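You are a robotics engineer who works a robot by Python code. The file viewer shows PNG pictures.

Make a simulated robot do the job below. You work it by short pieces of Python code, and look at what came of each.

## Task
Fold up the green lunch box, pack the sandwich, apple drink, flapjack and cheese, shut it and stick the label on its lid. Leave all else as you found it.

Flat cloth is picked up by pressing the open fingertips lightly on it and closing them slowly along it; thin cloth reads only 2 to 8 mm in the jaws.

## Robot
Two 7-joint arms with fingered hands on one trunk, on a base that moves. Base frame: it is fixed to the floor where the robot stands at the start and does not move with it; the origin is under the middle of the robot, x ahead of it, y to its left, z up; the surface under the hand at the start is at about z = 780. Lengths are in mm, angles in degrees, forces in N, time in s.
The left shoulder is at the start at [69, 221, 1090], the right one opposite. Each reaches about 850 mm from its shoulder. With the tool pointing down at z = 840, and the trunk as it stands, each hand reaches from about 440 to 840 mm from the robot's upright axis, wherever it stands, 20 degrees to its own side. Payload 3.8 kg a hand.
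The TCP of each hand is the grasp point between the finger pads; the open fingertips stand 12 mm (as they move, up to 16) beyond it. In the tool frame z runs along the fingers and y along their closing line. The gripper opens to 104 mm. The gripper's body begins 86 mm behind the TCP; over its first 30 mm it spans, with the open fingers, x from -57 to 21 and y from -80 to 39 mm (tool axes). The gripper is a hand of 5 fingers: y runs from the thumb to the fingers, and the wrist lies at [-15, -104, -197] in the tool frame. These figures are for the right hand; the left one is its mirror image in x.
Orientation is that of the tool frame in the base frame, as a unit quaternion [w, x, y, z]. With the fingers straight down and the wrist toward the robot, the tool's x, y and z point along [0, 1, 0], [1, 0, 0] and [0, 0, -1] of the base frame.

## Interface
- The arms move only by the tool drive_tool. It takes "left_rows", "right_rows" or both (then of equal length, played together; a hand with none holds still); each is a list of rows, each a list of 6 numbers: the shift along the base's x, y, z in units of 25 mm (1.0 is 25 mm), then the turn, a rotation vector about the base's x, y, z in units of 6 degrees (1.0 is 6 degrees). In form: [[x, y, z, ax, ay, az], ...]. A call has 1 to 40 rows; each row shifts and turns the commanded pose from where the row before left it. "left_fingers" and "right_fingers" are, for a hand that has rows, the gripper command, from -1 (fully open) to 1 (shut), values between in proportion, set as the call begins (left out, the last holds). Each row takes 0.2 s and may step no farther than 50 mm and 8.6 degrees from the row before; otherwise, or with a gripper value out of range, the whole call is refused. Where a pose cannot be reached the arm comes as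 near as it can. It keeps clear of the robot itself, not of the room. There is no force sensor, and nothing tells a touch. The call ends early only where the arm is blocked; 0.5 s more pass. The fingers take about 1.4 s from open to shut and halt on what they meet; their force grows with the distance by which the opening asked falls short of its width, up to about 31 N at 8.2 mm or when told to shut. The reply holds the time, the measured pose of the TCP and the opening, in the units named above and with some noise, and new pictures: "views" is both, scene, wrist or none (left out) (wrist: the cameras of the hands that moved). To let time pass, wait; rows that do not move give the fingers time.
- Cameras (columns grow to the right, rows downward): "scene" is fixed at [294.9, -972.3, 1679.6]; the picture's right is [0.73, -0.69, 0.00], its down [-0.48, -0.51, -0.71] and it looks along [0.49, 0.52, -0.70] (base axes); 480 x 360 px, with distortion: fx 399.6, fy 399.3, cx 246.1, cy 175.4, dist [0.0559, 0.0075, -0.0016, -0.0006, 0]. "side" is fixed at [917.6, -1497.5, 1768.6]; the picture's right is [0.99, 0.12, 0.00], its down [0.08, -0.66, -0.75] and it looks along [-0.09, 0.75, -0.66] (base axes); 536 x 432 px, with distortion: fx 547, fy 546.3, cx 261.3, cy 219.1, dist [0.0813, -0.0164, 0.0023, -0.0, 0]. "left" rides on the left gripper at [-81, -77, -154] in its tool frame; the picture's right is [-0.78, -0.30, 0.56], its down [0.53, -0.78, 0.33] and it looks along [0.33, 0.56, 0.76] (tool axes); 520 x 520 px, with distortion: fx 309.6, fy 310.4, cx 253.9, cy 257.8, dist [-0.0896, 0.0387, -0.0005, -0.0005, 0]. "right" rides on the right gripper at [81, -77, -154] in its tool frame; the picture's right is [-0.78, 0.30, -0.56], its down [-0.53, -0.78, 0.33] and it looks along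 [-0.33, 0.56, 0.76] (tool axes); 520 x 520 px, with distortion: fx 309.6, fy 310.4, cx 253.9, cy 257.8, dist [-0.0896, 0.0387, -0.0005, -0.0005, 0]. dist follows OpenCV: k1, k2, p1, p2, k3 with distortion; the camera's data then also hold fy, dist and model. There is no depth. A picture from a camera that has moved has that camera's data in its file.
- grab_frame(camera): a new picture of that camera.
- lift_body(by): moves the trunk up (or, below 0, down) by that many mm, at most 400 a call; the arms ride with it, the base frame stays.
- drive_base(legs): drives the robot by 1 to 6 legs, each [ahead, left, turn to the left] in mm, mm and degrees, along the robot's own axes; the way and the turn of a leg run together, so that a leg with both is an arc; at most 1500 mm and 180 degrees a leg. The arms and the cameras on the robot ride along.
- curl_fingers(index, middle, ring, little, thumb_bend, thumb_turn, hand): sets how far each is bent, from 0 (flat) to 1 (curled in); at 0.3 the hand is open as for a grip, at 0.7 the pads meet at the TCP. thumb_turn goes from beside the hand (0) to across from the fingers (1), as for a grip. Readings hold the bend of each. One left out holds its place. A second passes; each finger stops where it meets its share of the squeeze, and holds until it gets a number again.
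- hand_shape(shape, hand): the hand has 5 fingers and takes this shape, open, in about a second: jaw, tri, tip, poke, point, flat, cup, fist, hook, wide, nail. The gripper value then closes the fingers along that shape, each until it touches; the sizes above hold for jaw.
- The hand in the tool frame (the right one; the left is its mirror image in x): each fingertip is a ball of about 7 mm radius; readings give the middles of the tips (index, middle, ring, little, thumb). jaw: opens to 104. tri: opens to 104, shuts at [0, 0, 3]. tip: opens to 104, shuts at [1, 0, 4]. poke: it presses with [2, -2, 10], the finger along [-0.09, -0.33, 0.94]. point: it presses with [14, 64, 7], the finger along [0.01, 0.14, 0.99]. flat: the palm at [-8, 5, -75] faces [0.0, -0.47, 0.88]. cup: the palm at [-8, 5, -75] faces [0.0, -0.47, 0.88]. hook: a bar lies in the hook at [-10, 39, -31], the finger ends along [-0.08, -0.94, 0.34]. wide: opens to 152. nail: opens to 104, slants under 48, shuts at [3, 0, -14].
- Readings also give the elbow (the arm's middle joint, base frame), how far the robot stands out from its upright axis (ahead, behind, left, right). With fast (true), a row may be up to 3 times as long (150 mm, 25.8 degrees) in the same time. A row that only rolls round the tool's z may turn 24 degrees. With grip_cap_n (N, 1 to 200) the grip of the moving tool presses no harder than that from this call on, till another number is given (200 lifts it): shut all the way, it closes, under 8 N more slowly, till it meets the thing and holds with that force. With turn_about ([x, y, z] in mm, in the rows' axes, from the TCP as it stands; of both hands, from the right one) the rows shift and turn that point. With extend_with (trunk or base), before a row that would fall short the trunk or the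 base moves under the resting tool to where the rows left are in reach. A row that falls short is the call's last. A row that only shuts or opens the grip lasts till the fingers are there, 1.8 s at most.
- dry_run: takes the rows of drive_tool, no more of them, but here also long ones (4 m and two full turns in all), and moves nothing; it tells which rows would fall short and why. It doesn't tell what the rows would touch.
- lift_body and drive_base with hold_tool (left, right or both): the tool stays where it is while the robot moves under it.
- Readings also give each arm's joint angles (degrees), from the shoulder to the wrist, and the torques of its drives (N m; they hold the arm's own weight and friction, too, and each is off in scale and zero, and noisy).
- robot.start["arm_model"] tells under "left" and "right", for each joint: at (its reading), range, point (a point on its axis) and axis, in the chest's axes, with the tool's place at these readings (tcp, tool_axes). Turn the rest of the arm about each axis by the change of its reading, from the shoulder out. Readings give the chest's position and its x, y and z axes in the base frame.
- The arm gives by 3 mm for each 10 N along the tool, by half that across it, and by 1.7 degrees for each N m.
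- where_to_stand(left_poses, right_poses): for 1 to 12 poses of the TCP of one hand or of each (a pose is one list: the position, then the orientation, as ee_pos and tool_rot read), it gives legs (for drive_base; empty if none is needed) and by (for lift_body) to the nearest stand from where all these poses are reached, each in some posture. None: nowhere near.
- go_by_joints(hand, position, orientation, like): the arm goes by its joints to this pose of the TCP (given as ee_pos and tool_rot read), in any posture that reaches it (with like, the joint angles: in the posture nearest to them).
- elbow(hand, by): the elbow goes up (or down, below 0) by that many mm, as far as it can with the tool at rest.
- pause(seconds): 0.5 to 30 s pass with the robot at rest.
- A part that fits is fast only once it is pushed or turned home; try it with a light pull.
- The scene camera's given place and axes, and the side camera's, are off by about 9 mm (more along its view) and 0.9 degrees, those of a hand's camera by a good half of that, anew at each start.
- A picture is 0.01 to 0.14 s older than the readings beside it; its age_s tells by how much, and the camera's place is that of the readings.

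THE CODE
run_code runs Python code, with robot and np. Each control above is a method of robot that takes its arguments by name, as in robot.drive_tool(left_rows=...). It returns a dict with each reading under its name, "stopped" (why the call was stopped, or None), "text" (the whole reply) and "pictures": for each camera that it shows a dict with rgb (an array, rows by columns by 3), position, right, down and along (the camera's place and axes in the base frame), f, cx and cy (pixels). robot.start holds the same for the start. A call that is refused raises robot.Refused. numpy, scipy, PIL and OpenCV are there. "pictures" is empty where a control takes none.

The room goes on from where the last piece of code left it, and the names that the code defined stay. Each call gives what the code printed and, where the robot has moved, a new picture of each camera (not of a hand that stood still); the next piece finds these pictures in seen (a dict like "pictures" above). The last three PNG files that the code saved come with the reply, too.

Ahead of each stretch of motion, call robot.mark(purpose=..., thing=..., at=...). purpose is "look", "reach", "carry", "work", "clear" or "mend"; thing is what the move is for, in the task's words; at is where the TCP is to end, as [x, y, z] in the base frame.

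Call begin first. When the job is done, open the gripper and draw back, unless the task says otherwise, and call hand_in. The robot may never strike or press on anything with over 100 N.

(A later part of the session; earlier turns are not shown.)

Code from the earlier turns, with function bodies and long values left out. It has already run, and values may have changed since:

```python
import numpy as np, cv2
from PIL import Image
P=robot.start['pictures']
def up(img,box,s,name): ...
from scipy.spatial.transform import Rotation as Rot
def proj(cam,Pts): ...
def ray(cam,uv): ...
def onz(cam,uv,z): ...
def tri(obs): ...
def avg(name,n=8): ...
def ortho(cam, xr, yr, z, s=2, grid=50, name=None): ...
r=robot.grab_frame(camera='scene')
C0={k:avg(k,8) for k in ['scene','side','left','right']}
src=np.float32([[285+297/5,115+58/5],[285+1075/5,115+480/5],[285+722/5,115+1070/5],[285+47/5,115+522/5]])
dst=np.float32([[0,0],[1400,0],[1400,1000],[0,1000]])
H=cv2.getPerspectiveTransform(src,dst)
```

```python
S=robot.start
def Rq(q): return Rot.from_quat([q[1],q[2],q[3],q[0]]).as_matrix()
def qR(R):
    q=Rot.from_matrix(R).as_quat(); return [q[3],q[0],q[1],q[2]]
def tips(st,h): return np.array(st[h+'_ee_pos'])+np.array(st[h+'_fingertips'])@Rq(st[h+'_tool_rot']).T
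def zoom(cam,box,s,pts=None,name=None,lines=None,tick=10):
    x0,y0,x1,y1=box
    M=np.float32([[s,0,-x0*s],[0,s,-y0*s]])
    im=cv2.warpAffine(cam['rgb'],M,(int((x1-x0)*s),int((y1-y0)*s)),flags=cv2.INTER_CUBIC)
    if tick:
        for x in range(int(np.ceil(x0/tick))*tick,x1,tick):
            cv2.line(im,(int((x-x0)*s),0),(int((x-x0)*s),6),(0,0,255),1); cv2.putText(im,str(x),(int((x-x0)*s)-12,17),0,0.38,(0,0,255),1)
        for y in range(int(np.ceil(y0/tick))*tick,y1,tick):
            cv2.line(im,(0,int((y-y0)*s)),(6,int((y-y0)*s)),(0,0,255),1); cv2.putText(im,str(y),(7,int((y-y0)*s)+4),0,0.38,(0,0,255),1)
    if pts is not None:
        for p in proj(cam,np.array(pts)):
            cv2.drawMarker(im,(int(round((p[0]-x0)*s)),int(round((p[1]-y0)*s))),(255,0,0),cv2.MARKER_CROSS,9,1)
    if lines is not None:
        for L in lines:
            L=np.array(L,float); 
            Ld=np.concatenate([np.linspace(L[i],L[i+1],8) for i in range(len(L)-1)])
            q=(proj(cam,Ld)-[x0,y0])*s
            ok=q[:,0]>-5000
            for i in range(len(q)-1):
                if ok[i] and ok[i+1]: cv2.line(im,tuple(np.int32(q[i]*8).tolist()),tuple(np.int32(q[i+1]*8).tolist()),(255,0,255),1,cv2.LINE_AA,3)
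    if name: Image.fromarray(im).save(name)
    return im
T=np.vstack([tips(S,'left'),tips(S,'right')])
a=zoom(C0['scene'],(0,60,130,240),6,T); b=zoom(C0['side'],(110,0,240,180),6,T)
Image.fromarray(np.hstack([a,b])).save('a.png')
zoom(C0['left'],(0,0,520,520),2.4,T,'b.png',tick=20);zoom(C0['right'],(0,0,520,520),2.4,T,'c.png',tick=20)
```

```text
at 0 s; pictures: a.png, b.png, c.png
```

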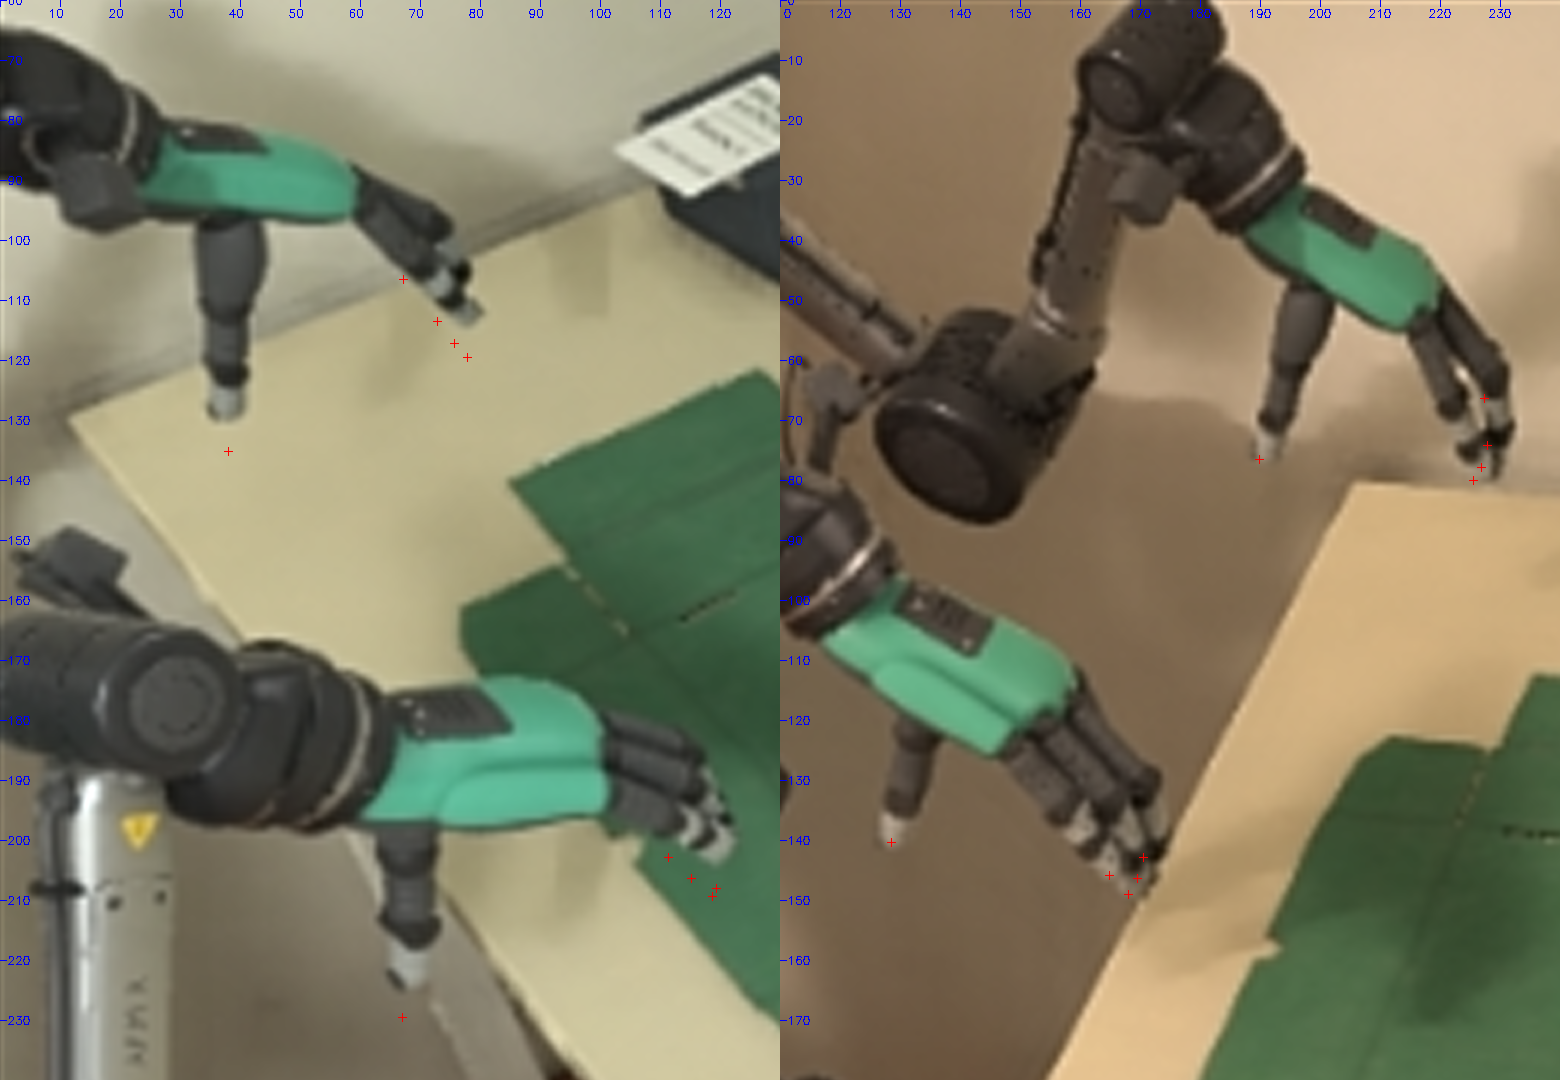

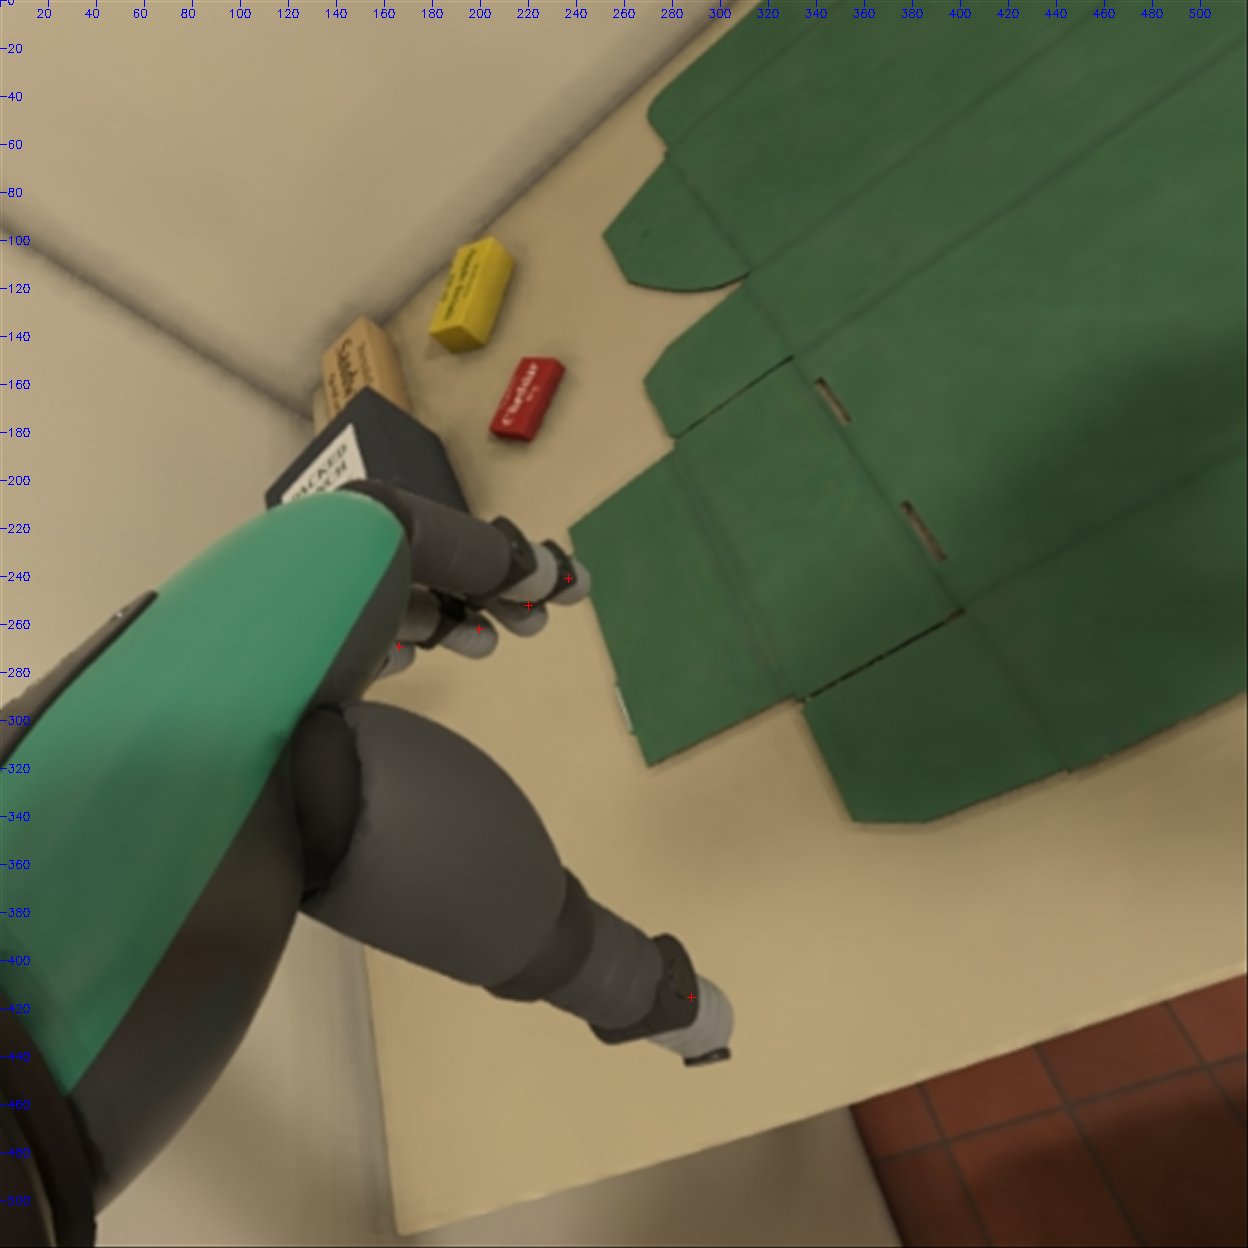

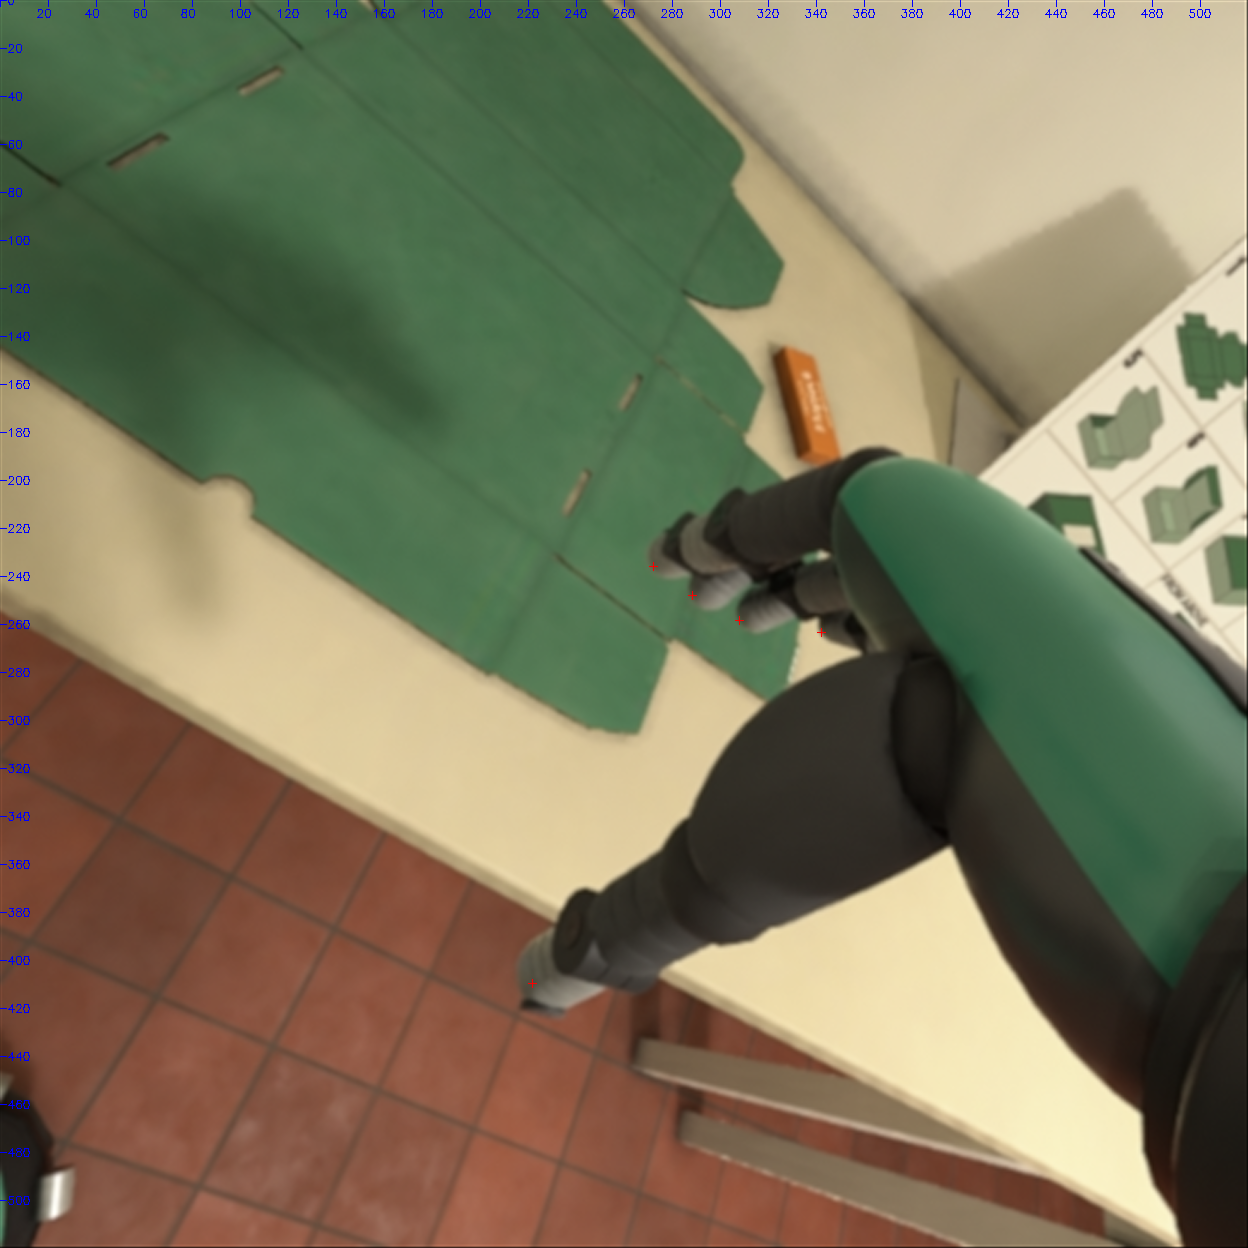

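```python
zoom(C0['scene'],(65,100,280,260),7,None,'a.png')
zoom(C0['side'],(165,100,390,240),7,None,'b.png')
zoom(C0['left'],(230,20,470,360),4,None,'c.png',tick=20)
```

```text
at 0 s; pictures: a.png, b.png, c.png
```

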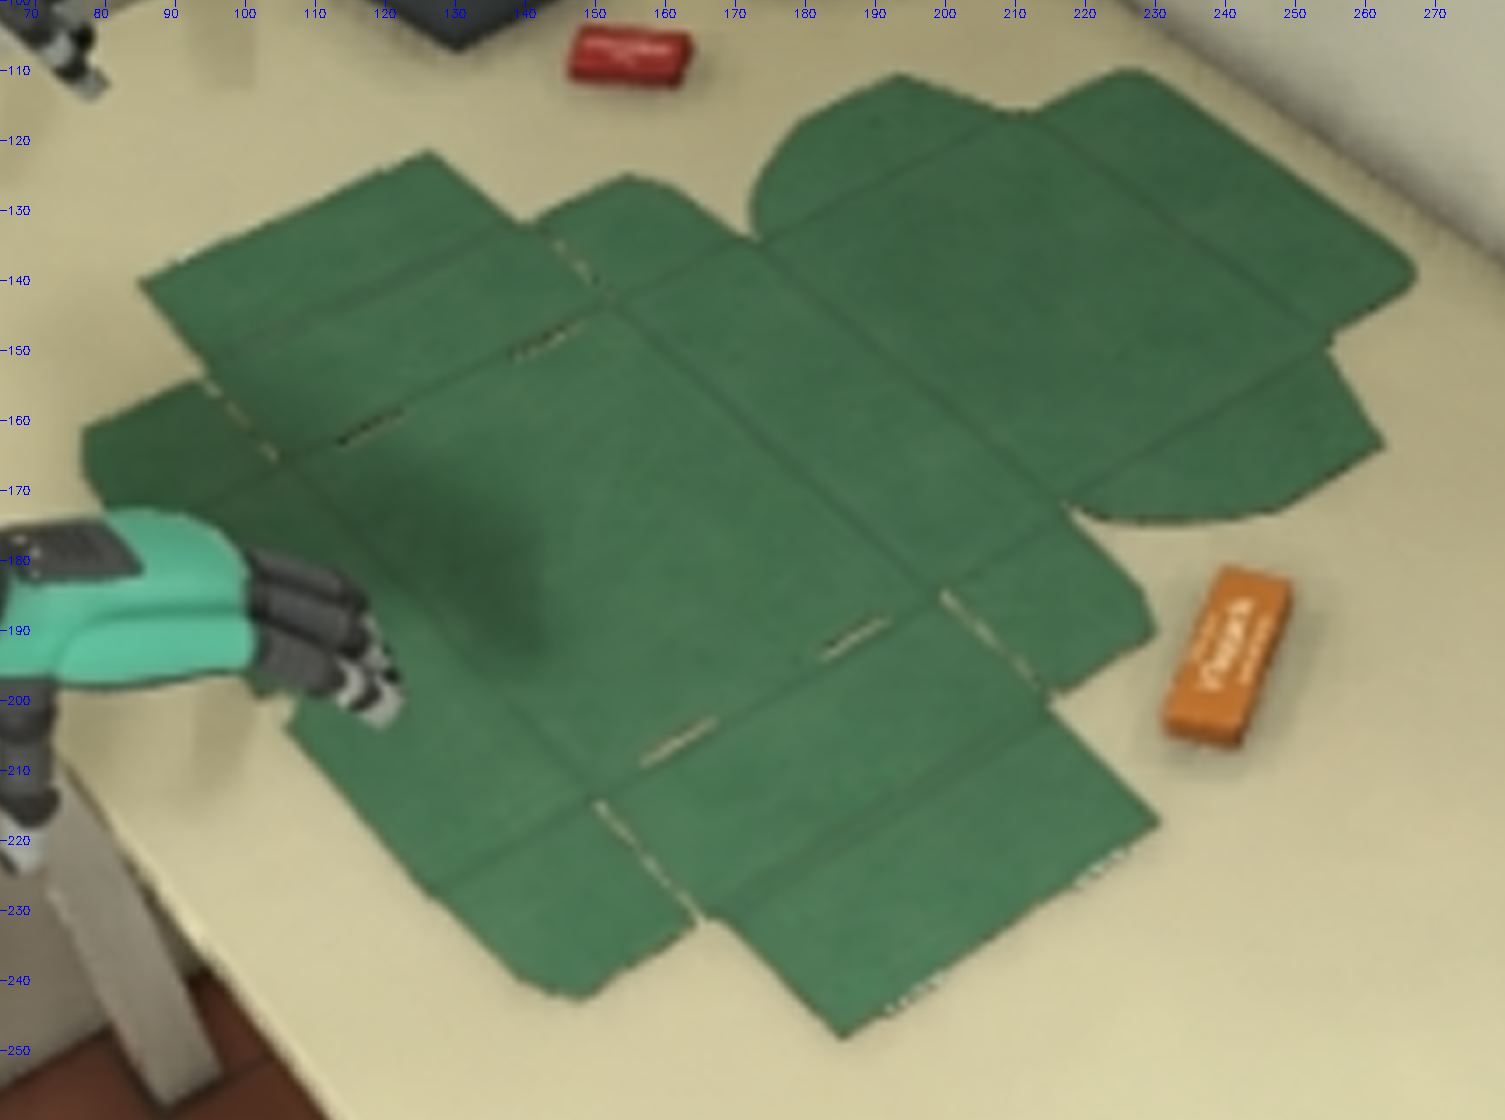

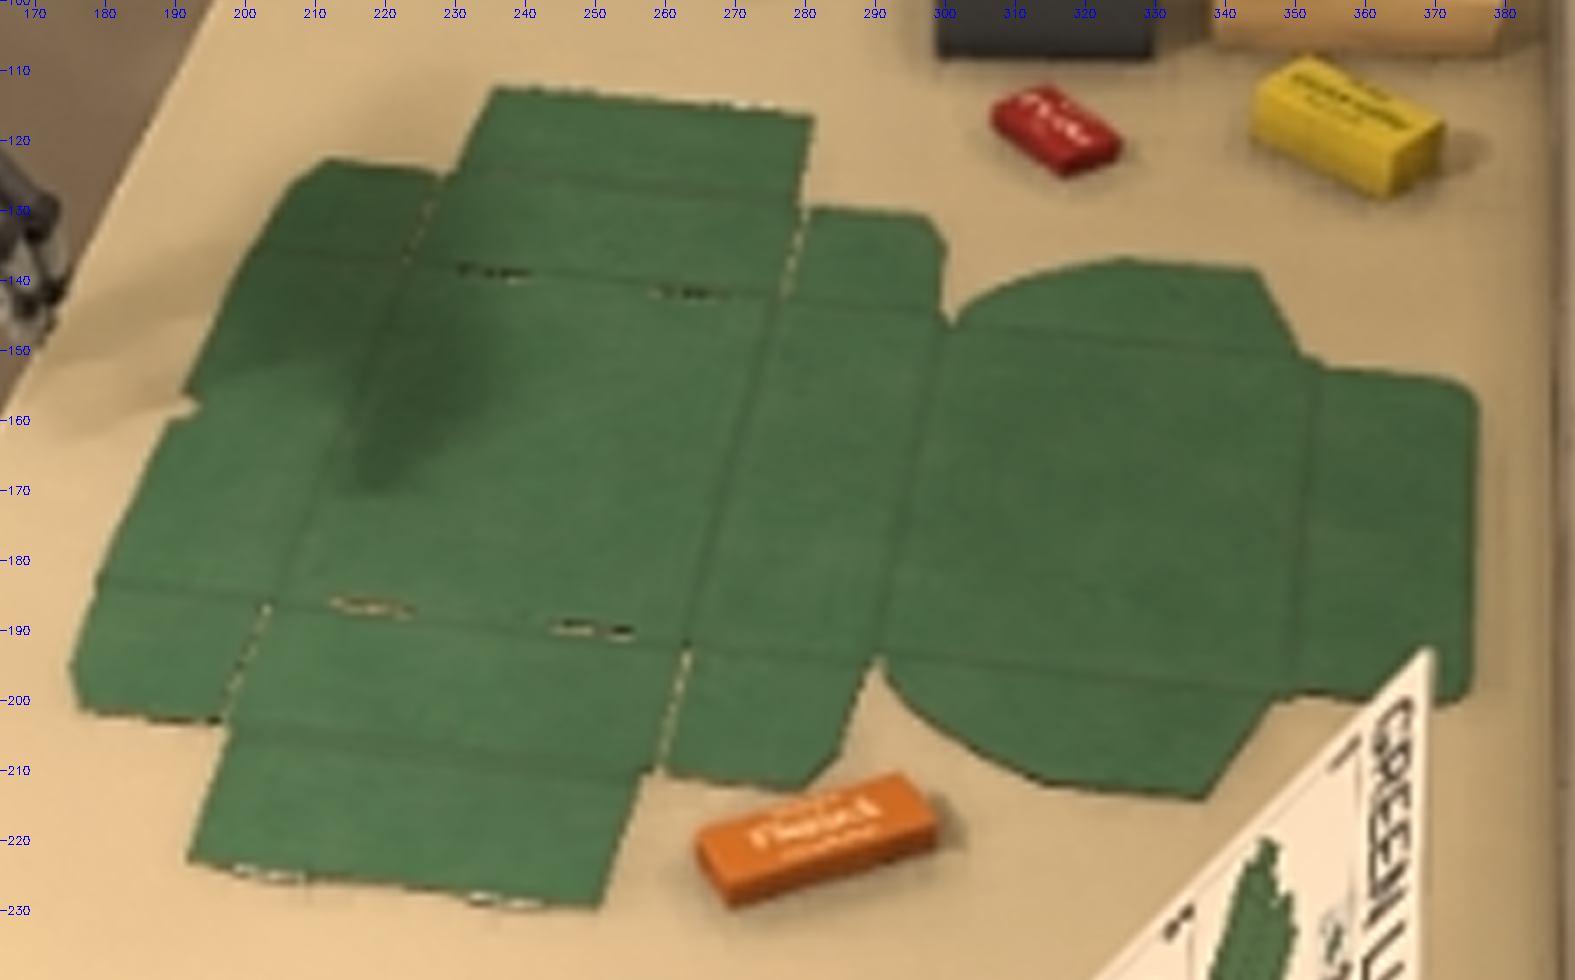

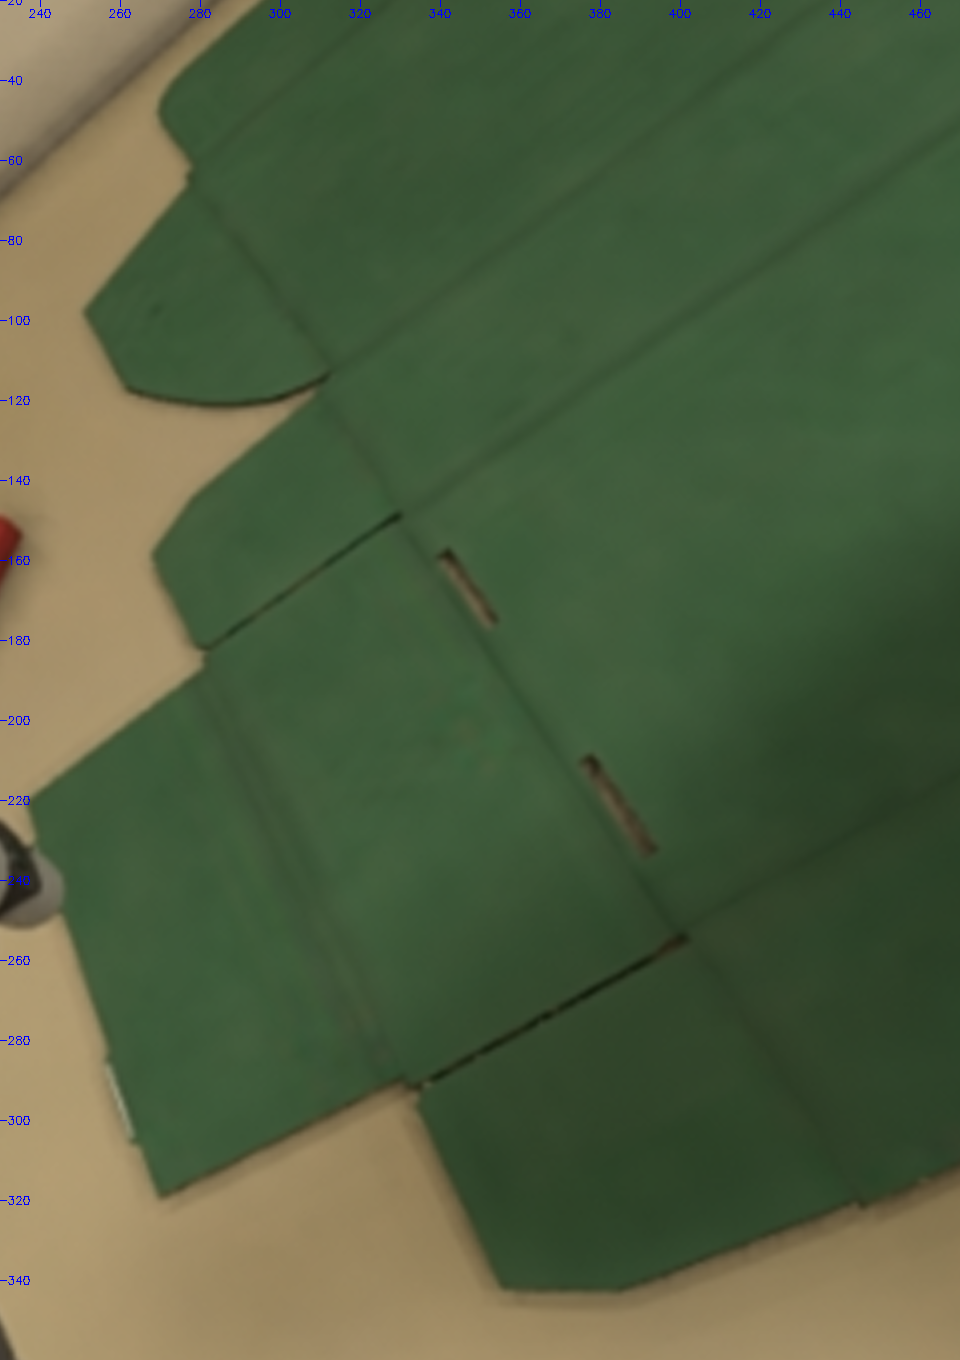

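```python
from scipy.optimize import least_squares
def Z(x0,y0,s,d): return {k:(x0+v[0]/s,y0+v[1]/s) for k,v in d.items()}
ob={}
ob['scene']=Z(65,100,7,dict(sLF=(373,428),sLB=(547,343),sRF=(678,742),sRB=(853,639),LIF=(137,283),LIB=(430,149),RIF=(843,1040),RIB=(1162,822),LD=(899,73),RD=(1386,446),FLE=(83,430),FRE=(583,1001),BLE=(628,173),BRE=(1157,632),nR=(286,729),bRF=(596,799),bRB=(938,588),bLF=(281,464),bLB=(607,298),lidRB=(1068,505),lidLB=(757,243),lidRT=(1334,343),LD2=(800,122),RD2=(1280,511)))
ob['scene']['tc']=(11.3,129.5)
ob['side']=Z(165,100,7,dict(sLF=(494,274),sLB=(692,292),sRF=(371,607),sRB=(593,629),LIF=(494,87),LIB=(815,116),RIF=(187,861),RIB=(599,909),LD=(1257,269),RD=(1205,801),FLE=(327,158),FRE=(80,711),BLE=(927,215),BRE=(803,792),nR=(169,421),nL=(182,392),bRF=(269,602),bRB=(689,647),bLF=(408,264),bLB=(785,298),lidRB=(879,654),lidLB=(953,328),lidRT=(1293,697),LD2=(1124,257),RD2=(1045,786)))
ob['side']['tc']=(205.2,80.3)
ob['left']=Z(230,20,4,dict(sLF=(618,806),sLB=(468,588),LIF=(161,1197),LIB=(27,801),LD=(84,312),FLE=(501,1288),BLE=(152,555),bLF=(688,936),bLB=(402,514),lidLB=(331,374),LD2=(127,388)))
ob['left']['tc']=(166.3,515)
ob['right']=Z(0,0,2.4,dict(sLF=(138,151),sLB=(262,81),sRF=(577,493),sRB=(631,392),RD=(784,264),FRE=(638,733),BRE=(763,387),nR=(251,516),nL=(203,482),bLF=(62,185),bLB=(302,48),bRF=(555,553),bRB=(658,359),lidRB=(683,291),RD2=(769,302)))
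known=[('scene',T[4],(37.5,126.8),1),('scene',T[9],(67.8,221.5),1),('side',T[4],(191.3,74.5),1),('side',T[9],(128.8,138.8),1)]
for i,p in [(4,(703,1018)),(0,(566,580)),(1,(524,614)),(2,(476,637))]: known.append(('left',T[i],np.array(p)/2.4,3))
for i,p in [(9,(545,975)),(5,(672,555)),(6,(713,588)),(7,(759,611))]: known.append(('right',T[i],np.array(p)/2.4,3))
def corr(cam,x):
    c=dict(cam); Rm=np.stack([cam['right'],cam['down'],cam['along']],1)
    u,s_,vt=np.linalg.svd(Rm); Rm=u@vt
    c['position']=cam['position']+Rm@x[:3]
    R2=Rm@Rot.from_rotvec(np.radians(x[3:])).as_matrix()
    c['right'],c['down'],c['along']=R2[:,0],R2[:,1],R2[:,2]
    return c
names=sorted(set(k for o in ob.values() for k in o)); cams=['scene','side','left','right']
p0=[]
for n in names:
    c=[k for k in ['left','side'] if n in ob[k]][0]; p0.append(onz(C0[c],ob[c][n],782)[0])
def res(x):
    cc={k:corr(C0[k],x[6*i:6*i+6]) for i,k in enumerate(cams)}; Pp=x[24:].reshape(-1,3); r=[]
    for k in cams:
        for n,uv in ob[k].items(): r+=list((proj(cc[k],Pp[names.index(n)])-uv)/0.5)
    for k,p,uv,sg in known: r+=list((proj(cc[k],p)-uv)/sg)
    for i,k in enumerate(cams):
        sp,sa=((np.array([6,6,10]),0.6) if i<2 else (np.array([3,3,5]),0.35))
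        r+=list(x[6*i:6*i+3]/sp)+list(x[6*i+3:6*i+6]/sa)
    zb=[Pp[names.index(n)][2] for n in ['sLF','sLB','sRF','sRB','bLF','bLB','bRF','bRB']]
    r+=list((np.array(zb)-np.mean(zb))/0.7); r.append((Pp[names.index('tc')][2]-np.mean(zb)+2)/1); r.append((np.mean(zb)-782)/5)
    return np.array(r)
sol=least_squares(res,np.concatenate([np.zeros(24),np.ravel(p0)]),loss='soft_l1')
np.set_printoptions(precision=1,suppress=True,linewidth=160)
CX={k:sol.x[6*i:6*i+6] for i,k in enumerate(cams)}
for k in cams: print(k,CX[k].round(2).tolist())
PT={n:p for n,p in zip(names,sol.x[24:].reshape(-1,3))}
for n in names: print(n,PT[n])
print(np.sqrt(np.mean(sol.fun**2)))
```

```text
scene [-4.16, 2.93, -15.06, -0.77, 0.45, -0.34]
side [1.06, 0.47, 8.31, -0.01, -0.07, -0.59]
left [-0.61, -1.51, 6.42, 0.03, 0.09, 0.01]
right [-1.48, 0.64, 0.95, -0.43, -0.91, -0.18]
BLE [839.6  71.9 783.2]
BRE [ 825.6 -351.   781.3]
FLE [547.6  81.7 782.7]
FRE [ 532.9 -342.6  780.9]
LD [995.3  45.8 783.7]
LD2 [932.4  47.8 782.5]
LIB [777.  155.8 783.1]
LIF [615.9 160.8 782. ]
RD [ 982.5 -335.4  781.4]
RD2 [ 919.1 -333.4  781.1]
RIB [ 755.9 -431.5  782. ]
RIF [ 595.5 -427.   782.5]
bLB [779.2  -6.9 782.9]
bLF [602.8  -1.7 782.7]
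bRB [ 769.1 -269.7  782.8]
bRF [ 593.4 -263.8  782.7]
lidLB [858.1 -17.5 781.5]
lidRB [ 847.1 -265.3  783.1]
lidRT [1014.9 -269.   783.5]
nL [ 522.2 -118.9  781.5]
nR [ 521.5 -141.   780.4]
sLB [736.9  -9.5 782.5]
sLF [644.4  -6.3 782.6]
sRB [ 727.1 -263.3  782.5]
sRF [ 635.2 -260.7  782.5]
tc [462.6 381.6 780.6]
0.4954761314244944
at 0 s; pictures: none, as the robot has not moved
```

```python
def fix(name,cam): return corr(cam,CX[name])
C={k:fix(k,C0[k]) for k in cams}
def planeview(cam,o,ex,ey,xr,yr,s,grid=20):
    xs=np.arange(xr[0],xr[1],1/s); ys=np.arange(yr[0],yr[1],1/s)
    X,Y=np.meshgrid(xs,ys)
    uv=proj(cam,np.array(o)+X[...,None]*np.array(ex)+Y[...,None]*np.array(ey)).astype(np.float32)
    im=np.ascontiguousarray(cv2.remap(cam['rgb'],uv[...,0],uv[...,1],cv2.INTER_CUBIC))
    if grid:
        for x in range(int(np.ceil(xr[0]/grid))*grid,int(xr[1]),grid):
            c=int((x-xr[0])*s); cv2.putText(im,str(x),(c-12,12),0,0.38,(0,0,255),1)
            for y in range(int(np.ceil(yr[0]/grid))*grid,int(yr[1]),grid):
                cv2.drawMarker(im,(c,int((y-yr[0])*s)),(255,0,255),cv2.MARKER_CROSS,5,1)
        for y in range(int(np.ceil(yr[0]/grid))*grid,int(yr[1]),grid):
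            cv2.putText(im,str(y),(2,int((y-yr[0])*s)+4),0,0.38,(0,0,255),1)
    return im
RL=Rq(S['left_tool_rot'])
a=planeview(C['side'],S['left_ee_pos'],RL[:,1],RL[:,2],(-200,100),(-300,30),2.6)
b=planeview(C['scene'],S['left_ee_pos'],RL[:,1],RL[:,2],(-200,100),(-300,30),2.6)
Image.fromarray(np.hstack([a,b])).save('a.png')
a=zoom(C['left'],(240,370,330,460),8); b=zoom(C['right'],(200,350,290,440),8)
Image.fromarray(np.hstack([a,b])).save('b.png')
zoom(C['side'],(0,0,260,340),4,name='c.png',tick=20)
```

```text
at 0 s; pictures: a.png, b.png, c.png
```

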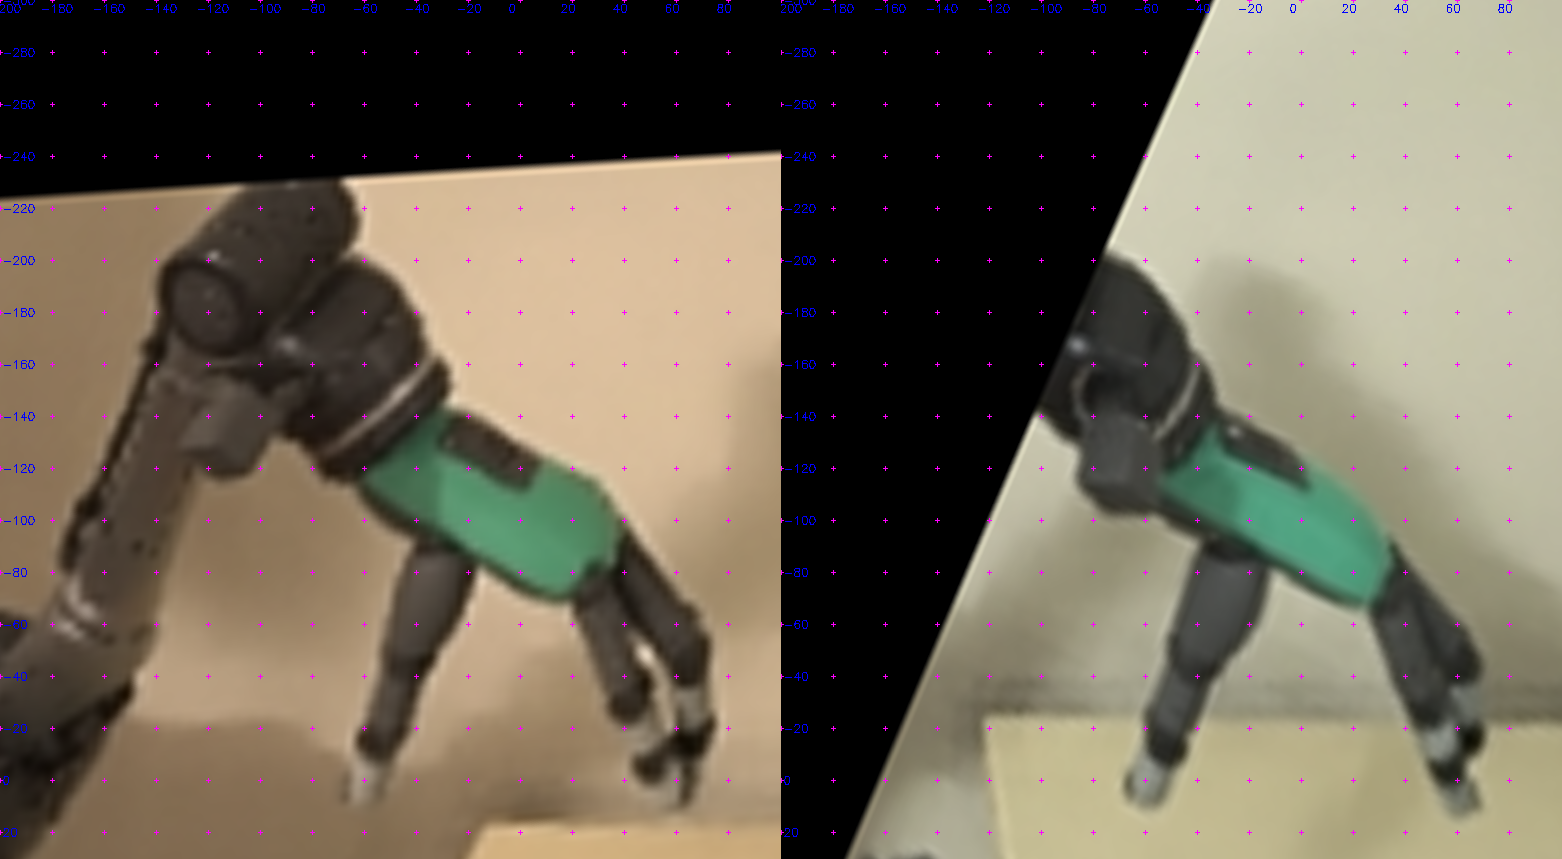

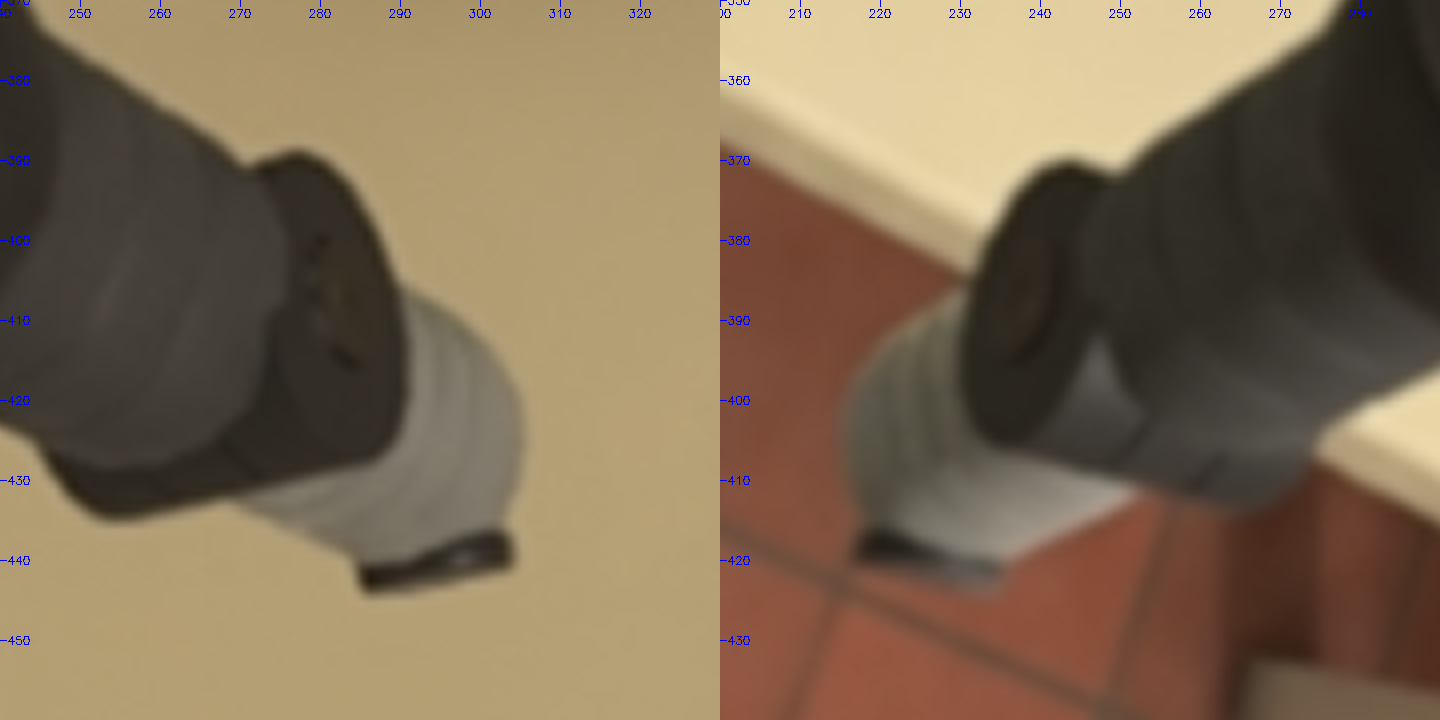

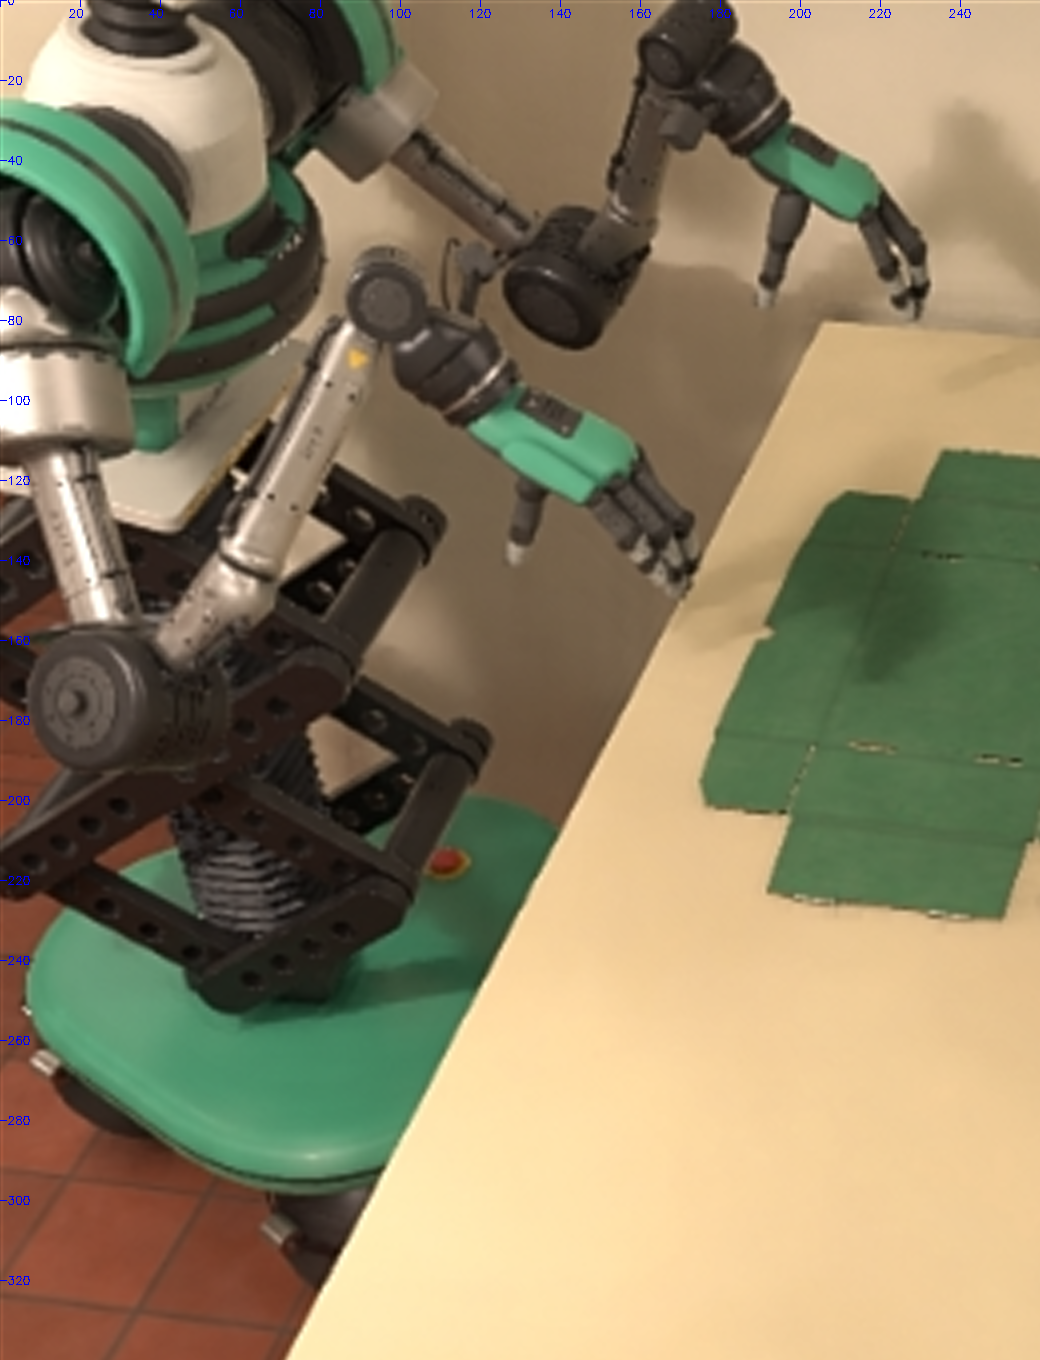

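```python
AM=S['arm_model']
def rotm(ax,a):
    ax=np.asarray(ax,float); ax=ax/np.linalg.norm(ax); K=np.array([[0,-ax[2],ax[1]],[ax[2],0,-ax[0]],[-ax[1],ax[0],0]])
    return np.eye(3)+np.sin(a)*K+(1-np.cos(a))*K@K
def Rx(d): return rotm([1,0,0],np.radians(d))
def Ry(d): return rotm([0,1,0],np.radians(d))
def Rz(d): return rotm([0,0,1],np.radians(d))
def orth(M):
    u,s_,vt=np.linalg.svd(M); return u@vt
AMn={h:dict(at=np.array(AM[h]['at']),rng=np.array(AM[h]['range']),pt=np.array(AM[h]['point']),ax=np.array(AM[h]['axis']),tcp=np.array(AM[h]['tcp']),R=orth(np.array(AM[h]['tool_axes']).T)) for h in AM}
def chest(st): return np.array(st['chest position']),orth(np.array(st['chest axes']).T)
def fk(h,q,ch):
    m=AMn[h]; R=ch[1].copy(); t=ch[0].copy(); pts=[];axs=[]
    for i in range(7):
        pts.append(R@m['pt'][i]+t); axs.append(R@m['ax'][i])
        Ri=rotm(m['ax'][i],np.radians(q[i]-m['at'][i])); t=t+R@(m['pt'][i]-Ri@m['pt'][i]); R=R@Ri
    return R@m['tcp']+t,R@m['R'],np.array(pts),np.array(axs)
def ik(h,p,R,ch,q0,it=60,margin=3,center=0.0):
    m=AMn[h]; q=np.array(q0,float); lo=m['rng'][:,0]+margin; hi=m['rng'][:,1]-margin; q=np.clip(q,lo,hi)
    for k in range(it):
        pp,RR,pts,axs=fk(h,q,ch)
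        e=np.concatenate([(p-pp)/200,Rot.from_matrix(R@RR.T).as_rotvec()])
        if np.linalg.norm(e)<5e-4 and (center==0 or k>15): break
        J=np.vstack([np.cross(axs,pp-pts).T/200,axs.T]); w=np.ones(7)
        for _ in range(3):
            Jw=J*w; Ji=Jw.T@np.linalg.inv(Jw@Jw.T+1e-3*np.eye(6)); dq=Ji@e
            if center and k<it-10:
                g=-((q-(lo+hi)/2)/((hi-lo)/2))**5*center; dq=dq+(np.eye(7)-Ji@Jw)@(g*w)
            dq=np.degrees(dq)*w
            bad=((q<=lo+1e-6)&(dq<0))|((q>=hi-1e-6)&(dq>0))
            if not bad.any(): break
            w[bad]=0
        mx=np.abs(dq).max()
        if mx>20: dq*=20/mx
        q=np.clip(q+dq,lo,hi)
    pp,RR,pts,axs=fk(h,q,ch)
    return q,np.linalg.norm(p-pp),np.degrees(np.linalg.norm(Rot.from_matrix(R@RR.T).as_rotvec())),pts
R0=np.array([[0,1,0],[1,0,0],[0,0,-1.]]).T
def ori(yaw=0,pitch=0,roll=0):
    # yaw: heading of tool y (left +); pitch: tool z swung forward; roll: about heading (+ = tool z swung to the left)
    return Rz(yaw)@Rx(roll)@Ry(-pitch)@R0
CH0=chest(S)
for h in ['left','right']: print(fk(h,S[h+'_joint angles'],CH0)[0],fk(h,S[h+'_joint angles'],CH0)[2])
# scissor bars, symmetric about y=0
for a_,b_ in [((330,660),(430,510)),((400,890),(470,735))]:
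    f=lambda x: np.concatenate([proj(C['side'],np.array([x[0],-x[1],x[2]]))-np.array(a_)/4,proj(C['side'],np.array([x[0],x[1],x[2]]))-np.array(b_)/4])
    s_=least_squares(f,[200,130,600]); print('bar',s_.x,s_.fun)
print('board',tri([(C['scene'],(285+297/5,115+58/5)),(C['side'],(165+1428/7,100+648/7))]), onz(C['scene'],[(285+47/5,115+522/5),(285+722/5,115+1070/5)],780))
a=zoom(C['scene'],(95,55,205,120),12); b=zoom(C['side'],(280,65,390,135),12)
Image.fromarray(a).save('a.png');Image.fromarray(b).save('b.png'); zoom(C['left'],(100,85,250,225),8,name='c.png')
for pose in [([1040,290,810],ori(0,0)),([1040,290,810],ori(0,30)),([1000,-310,790],ori(0,-20)),([960,-330,800],ori(60,45))]:
    h='left' if pose[0][1]>0 else 'right'
    print(robot.where_to_stand(**{h+'_poses':[list(pose[0])+qR(pose[1])]}))
```

```text
[546.4  94.8 948.3] [[  69.9  151.5 1090.7]
 [  69.9  220.6 1090.7]
 [ 126.2  226.3 1023.9]
 [ 279.5  229.2  885.4]
 [ 349.2  189.3  959.2]
 [ 442.   109.4 1145.6]
 [ 475.1  109.5 1101.7]]
[ 451.3 -263.4  928.1] [[  69.9 -152.6 1090.6]
 [  69.9 -221.6 1090.6]
 [  90.2 -275.1 1024.3]
 [ 165.5 -401.2  879.1]
 [ 240.5 -371.   952.2]
 [ 346.7 -278.6 1125.2]
 [ 379.8 -278.5 1081.4]]
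bar [158.2 116.5 707.2] [ 0.2  0.2 -0.3 -0.2]
bar [159.5 109.8 454.9] [-1.3 -0.7  1.4  0.8]
board (array([1028.3, -569.5, 1047.1]), [np.float64(0.20248138428188903), np.float64(0.24823478980669195)]) [[ 885.3 -560.4  780. ]
 [ 872.3 -982.3  780. ]]
{'stopped': None, 'text': 'legs: [[225.0, 75.0, 0.0], [0.0, 0.0, -30.0]]\nby: -100.0', 'legs': [[225.0, 75.0, 0.0], [0.0, 0.0, -30.0]], 'by': -100.0, 'pictures': {}}
{'stopped': None, 'text': 'legs: [[225.0, 0.0, 0.0], [0.0, 0.0, -15.0]]\nby: -100.0', 'legs': [[225.0, 0.0, 0.0], [0.0, 0.0, -15.0]], 'by': -100.0, 'pictures': {}}
{'stopped': None, 'text': 'legs: [[225.0, -300.0, 0.0], [0.0, 0.0, 60.0]]\nby: -100.0', 'legs': [[225.0, -300.0, 0.0], [0.0, 0.0, 60.0]], 'by': -100.0, 'pictures': {}}
{'stopped': None, 'text': 'legs: [[225.0, -225.0, 0.0], [0.0, 0.0, 15.0]]\nby: -100.0', 'legs': [[225.0, -225.0, 0.0], [0.0, 0.0, 15.0]], 'by': -100.0, 'pictures': {}}
at 0 s; pictures: scene, side, a.png, b.png, c.png
```

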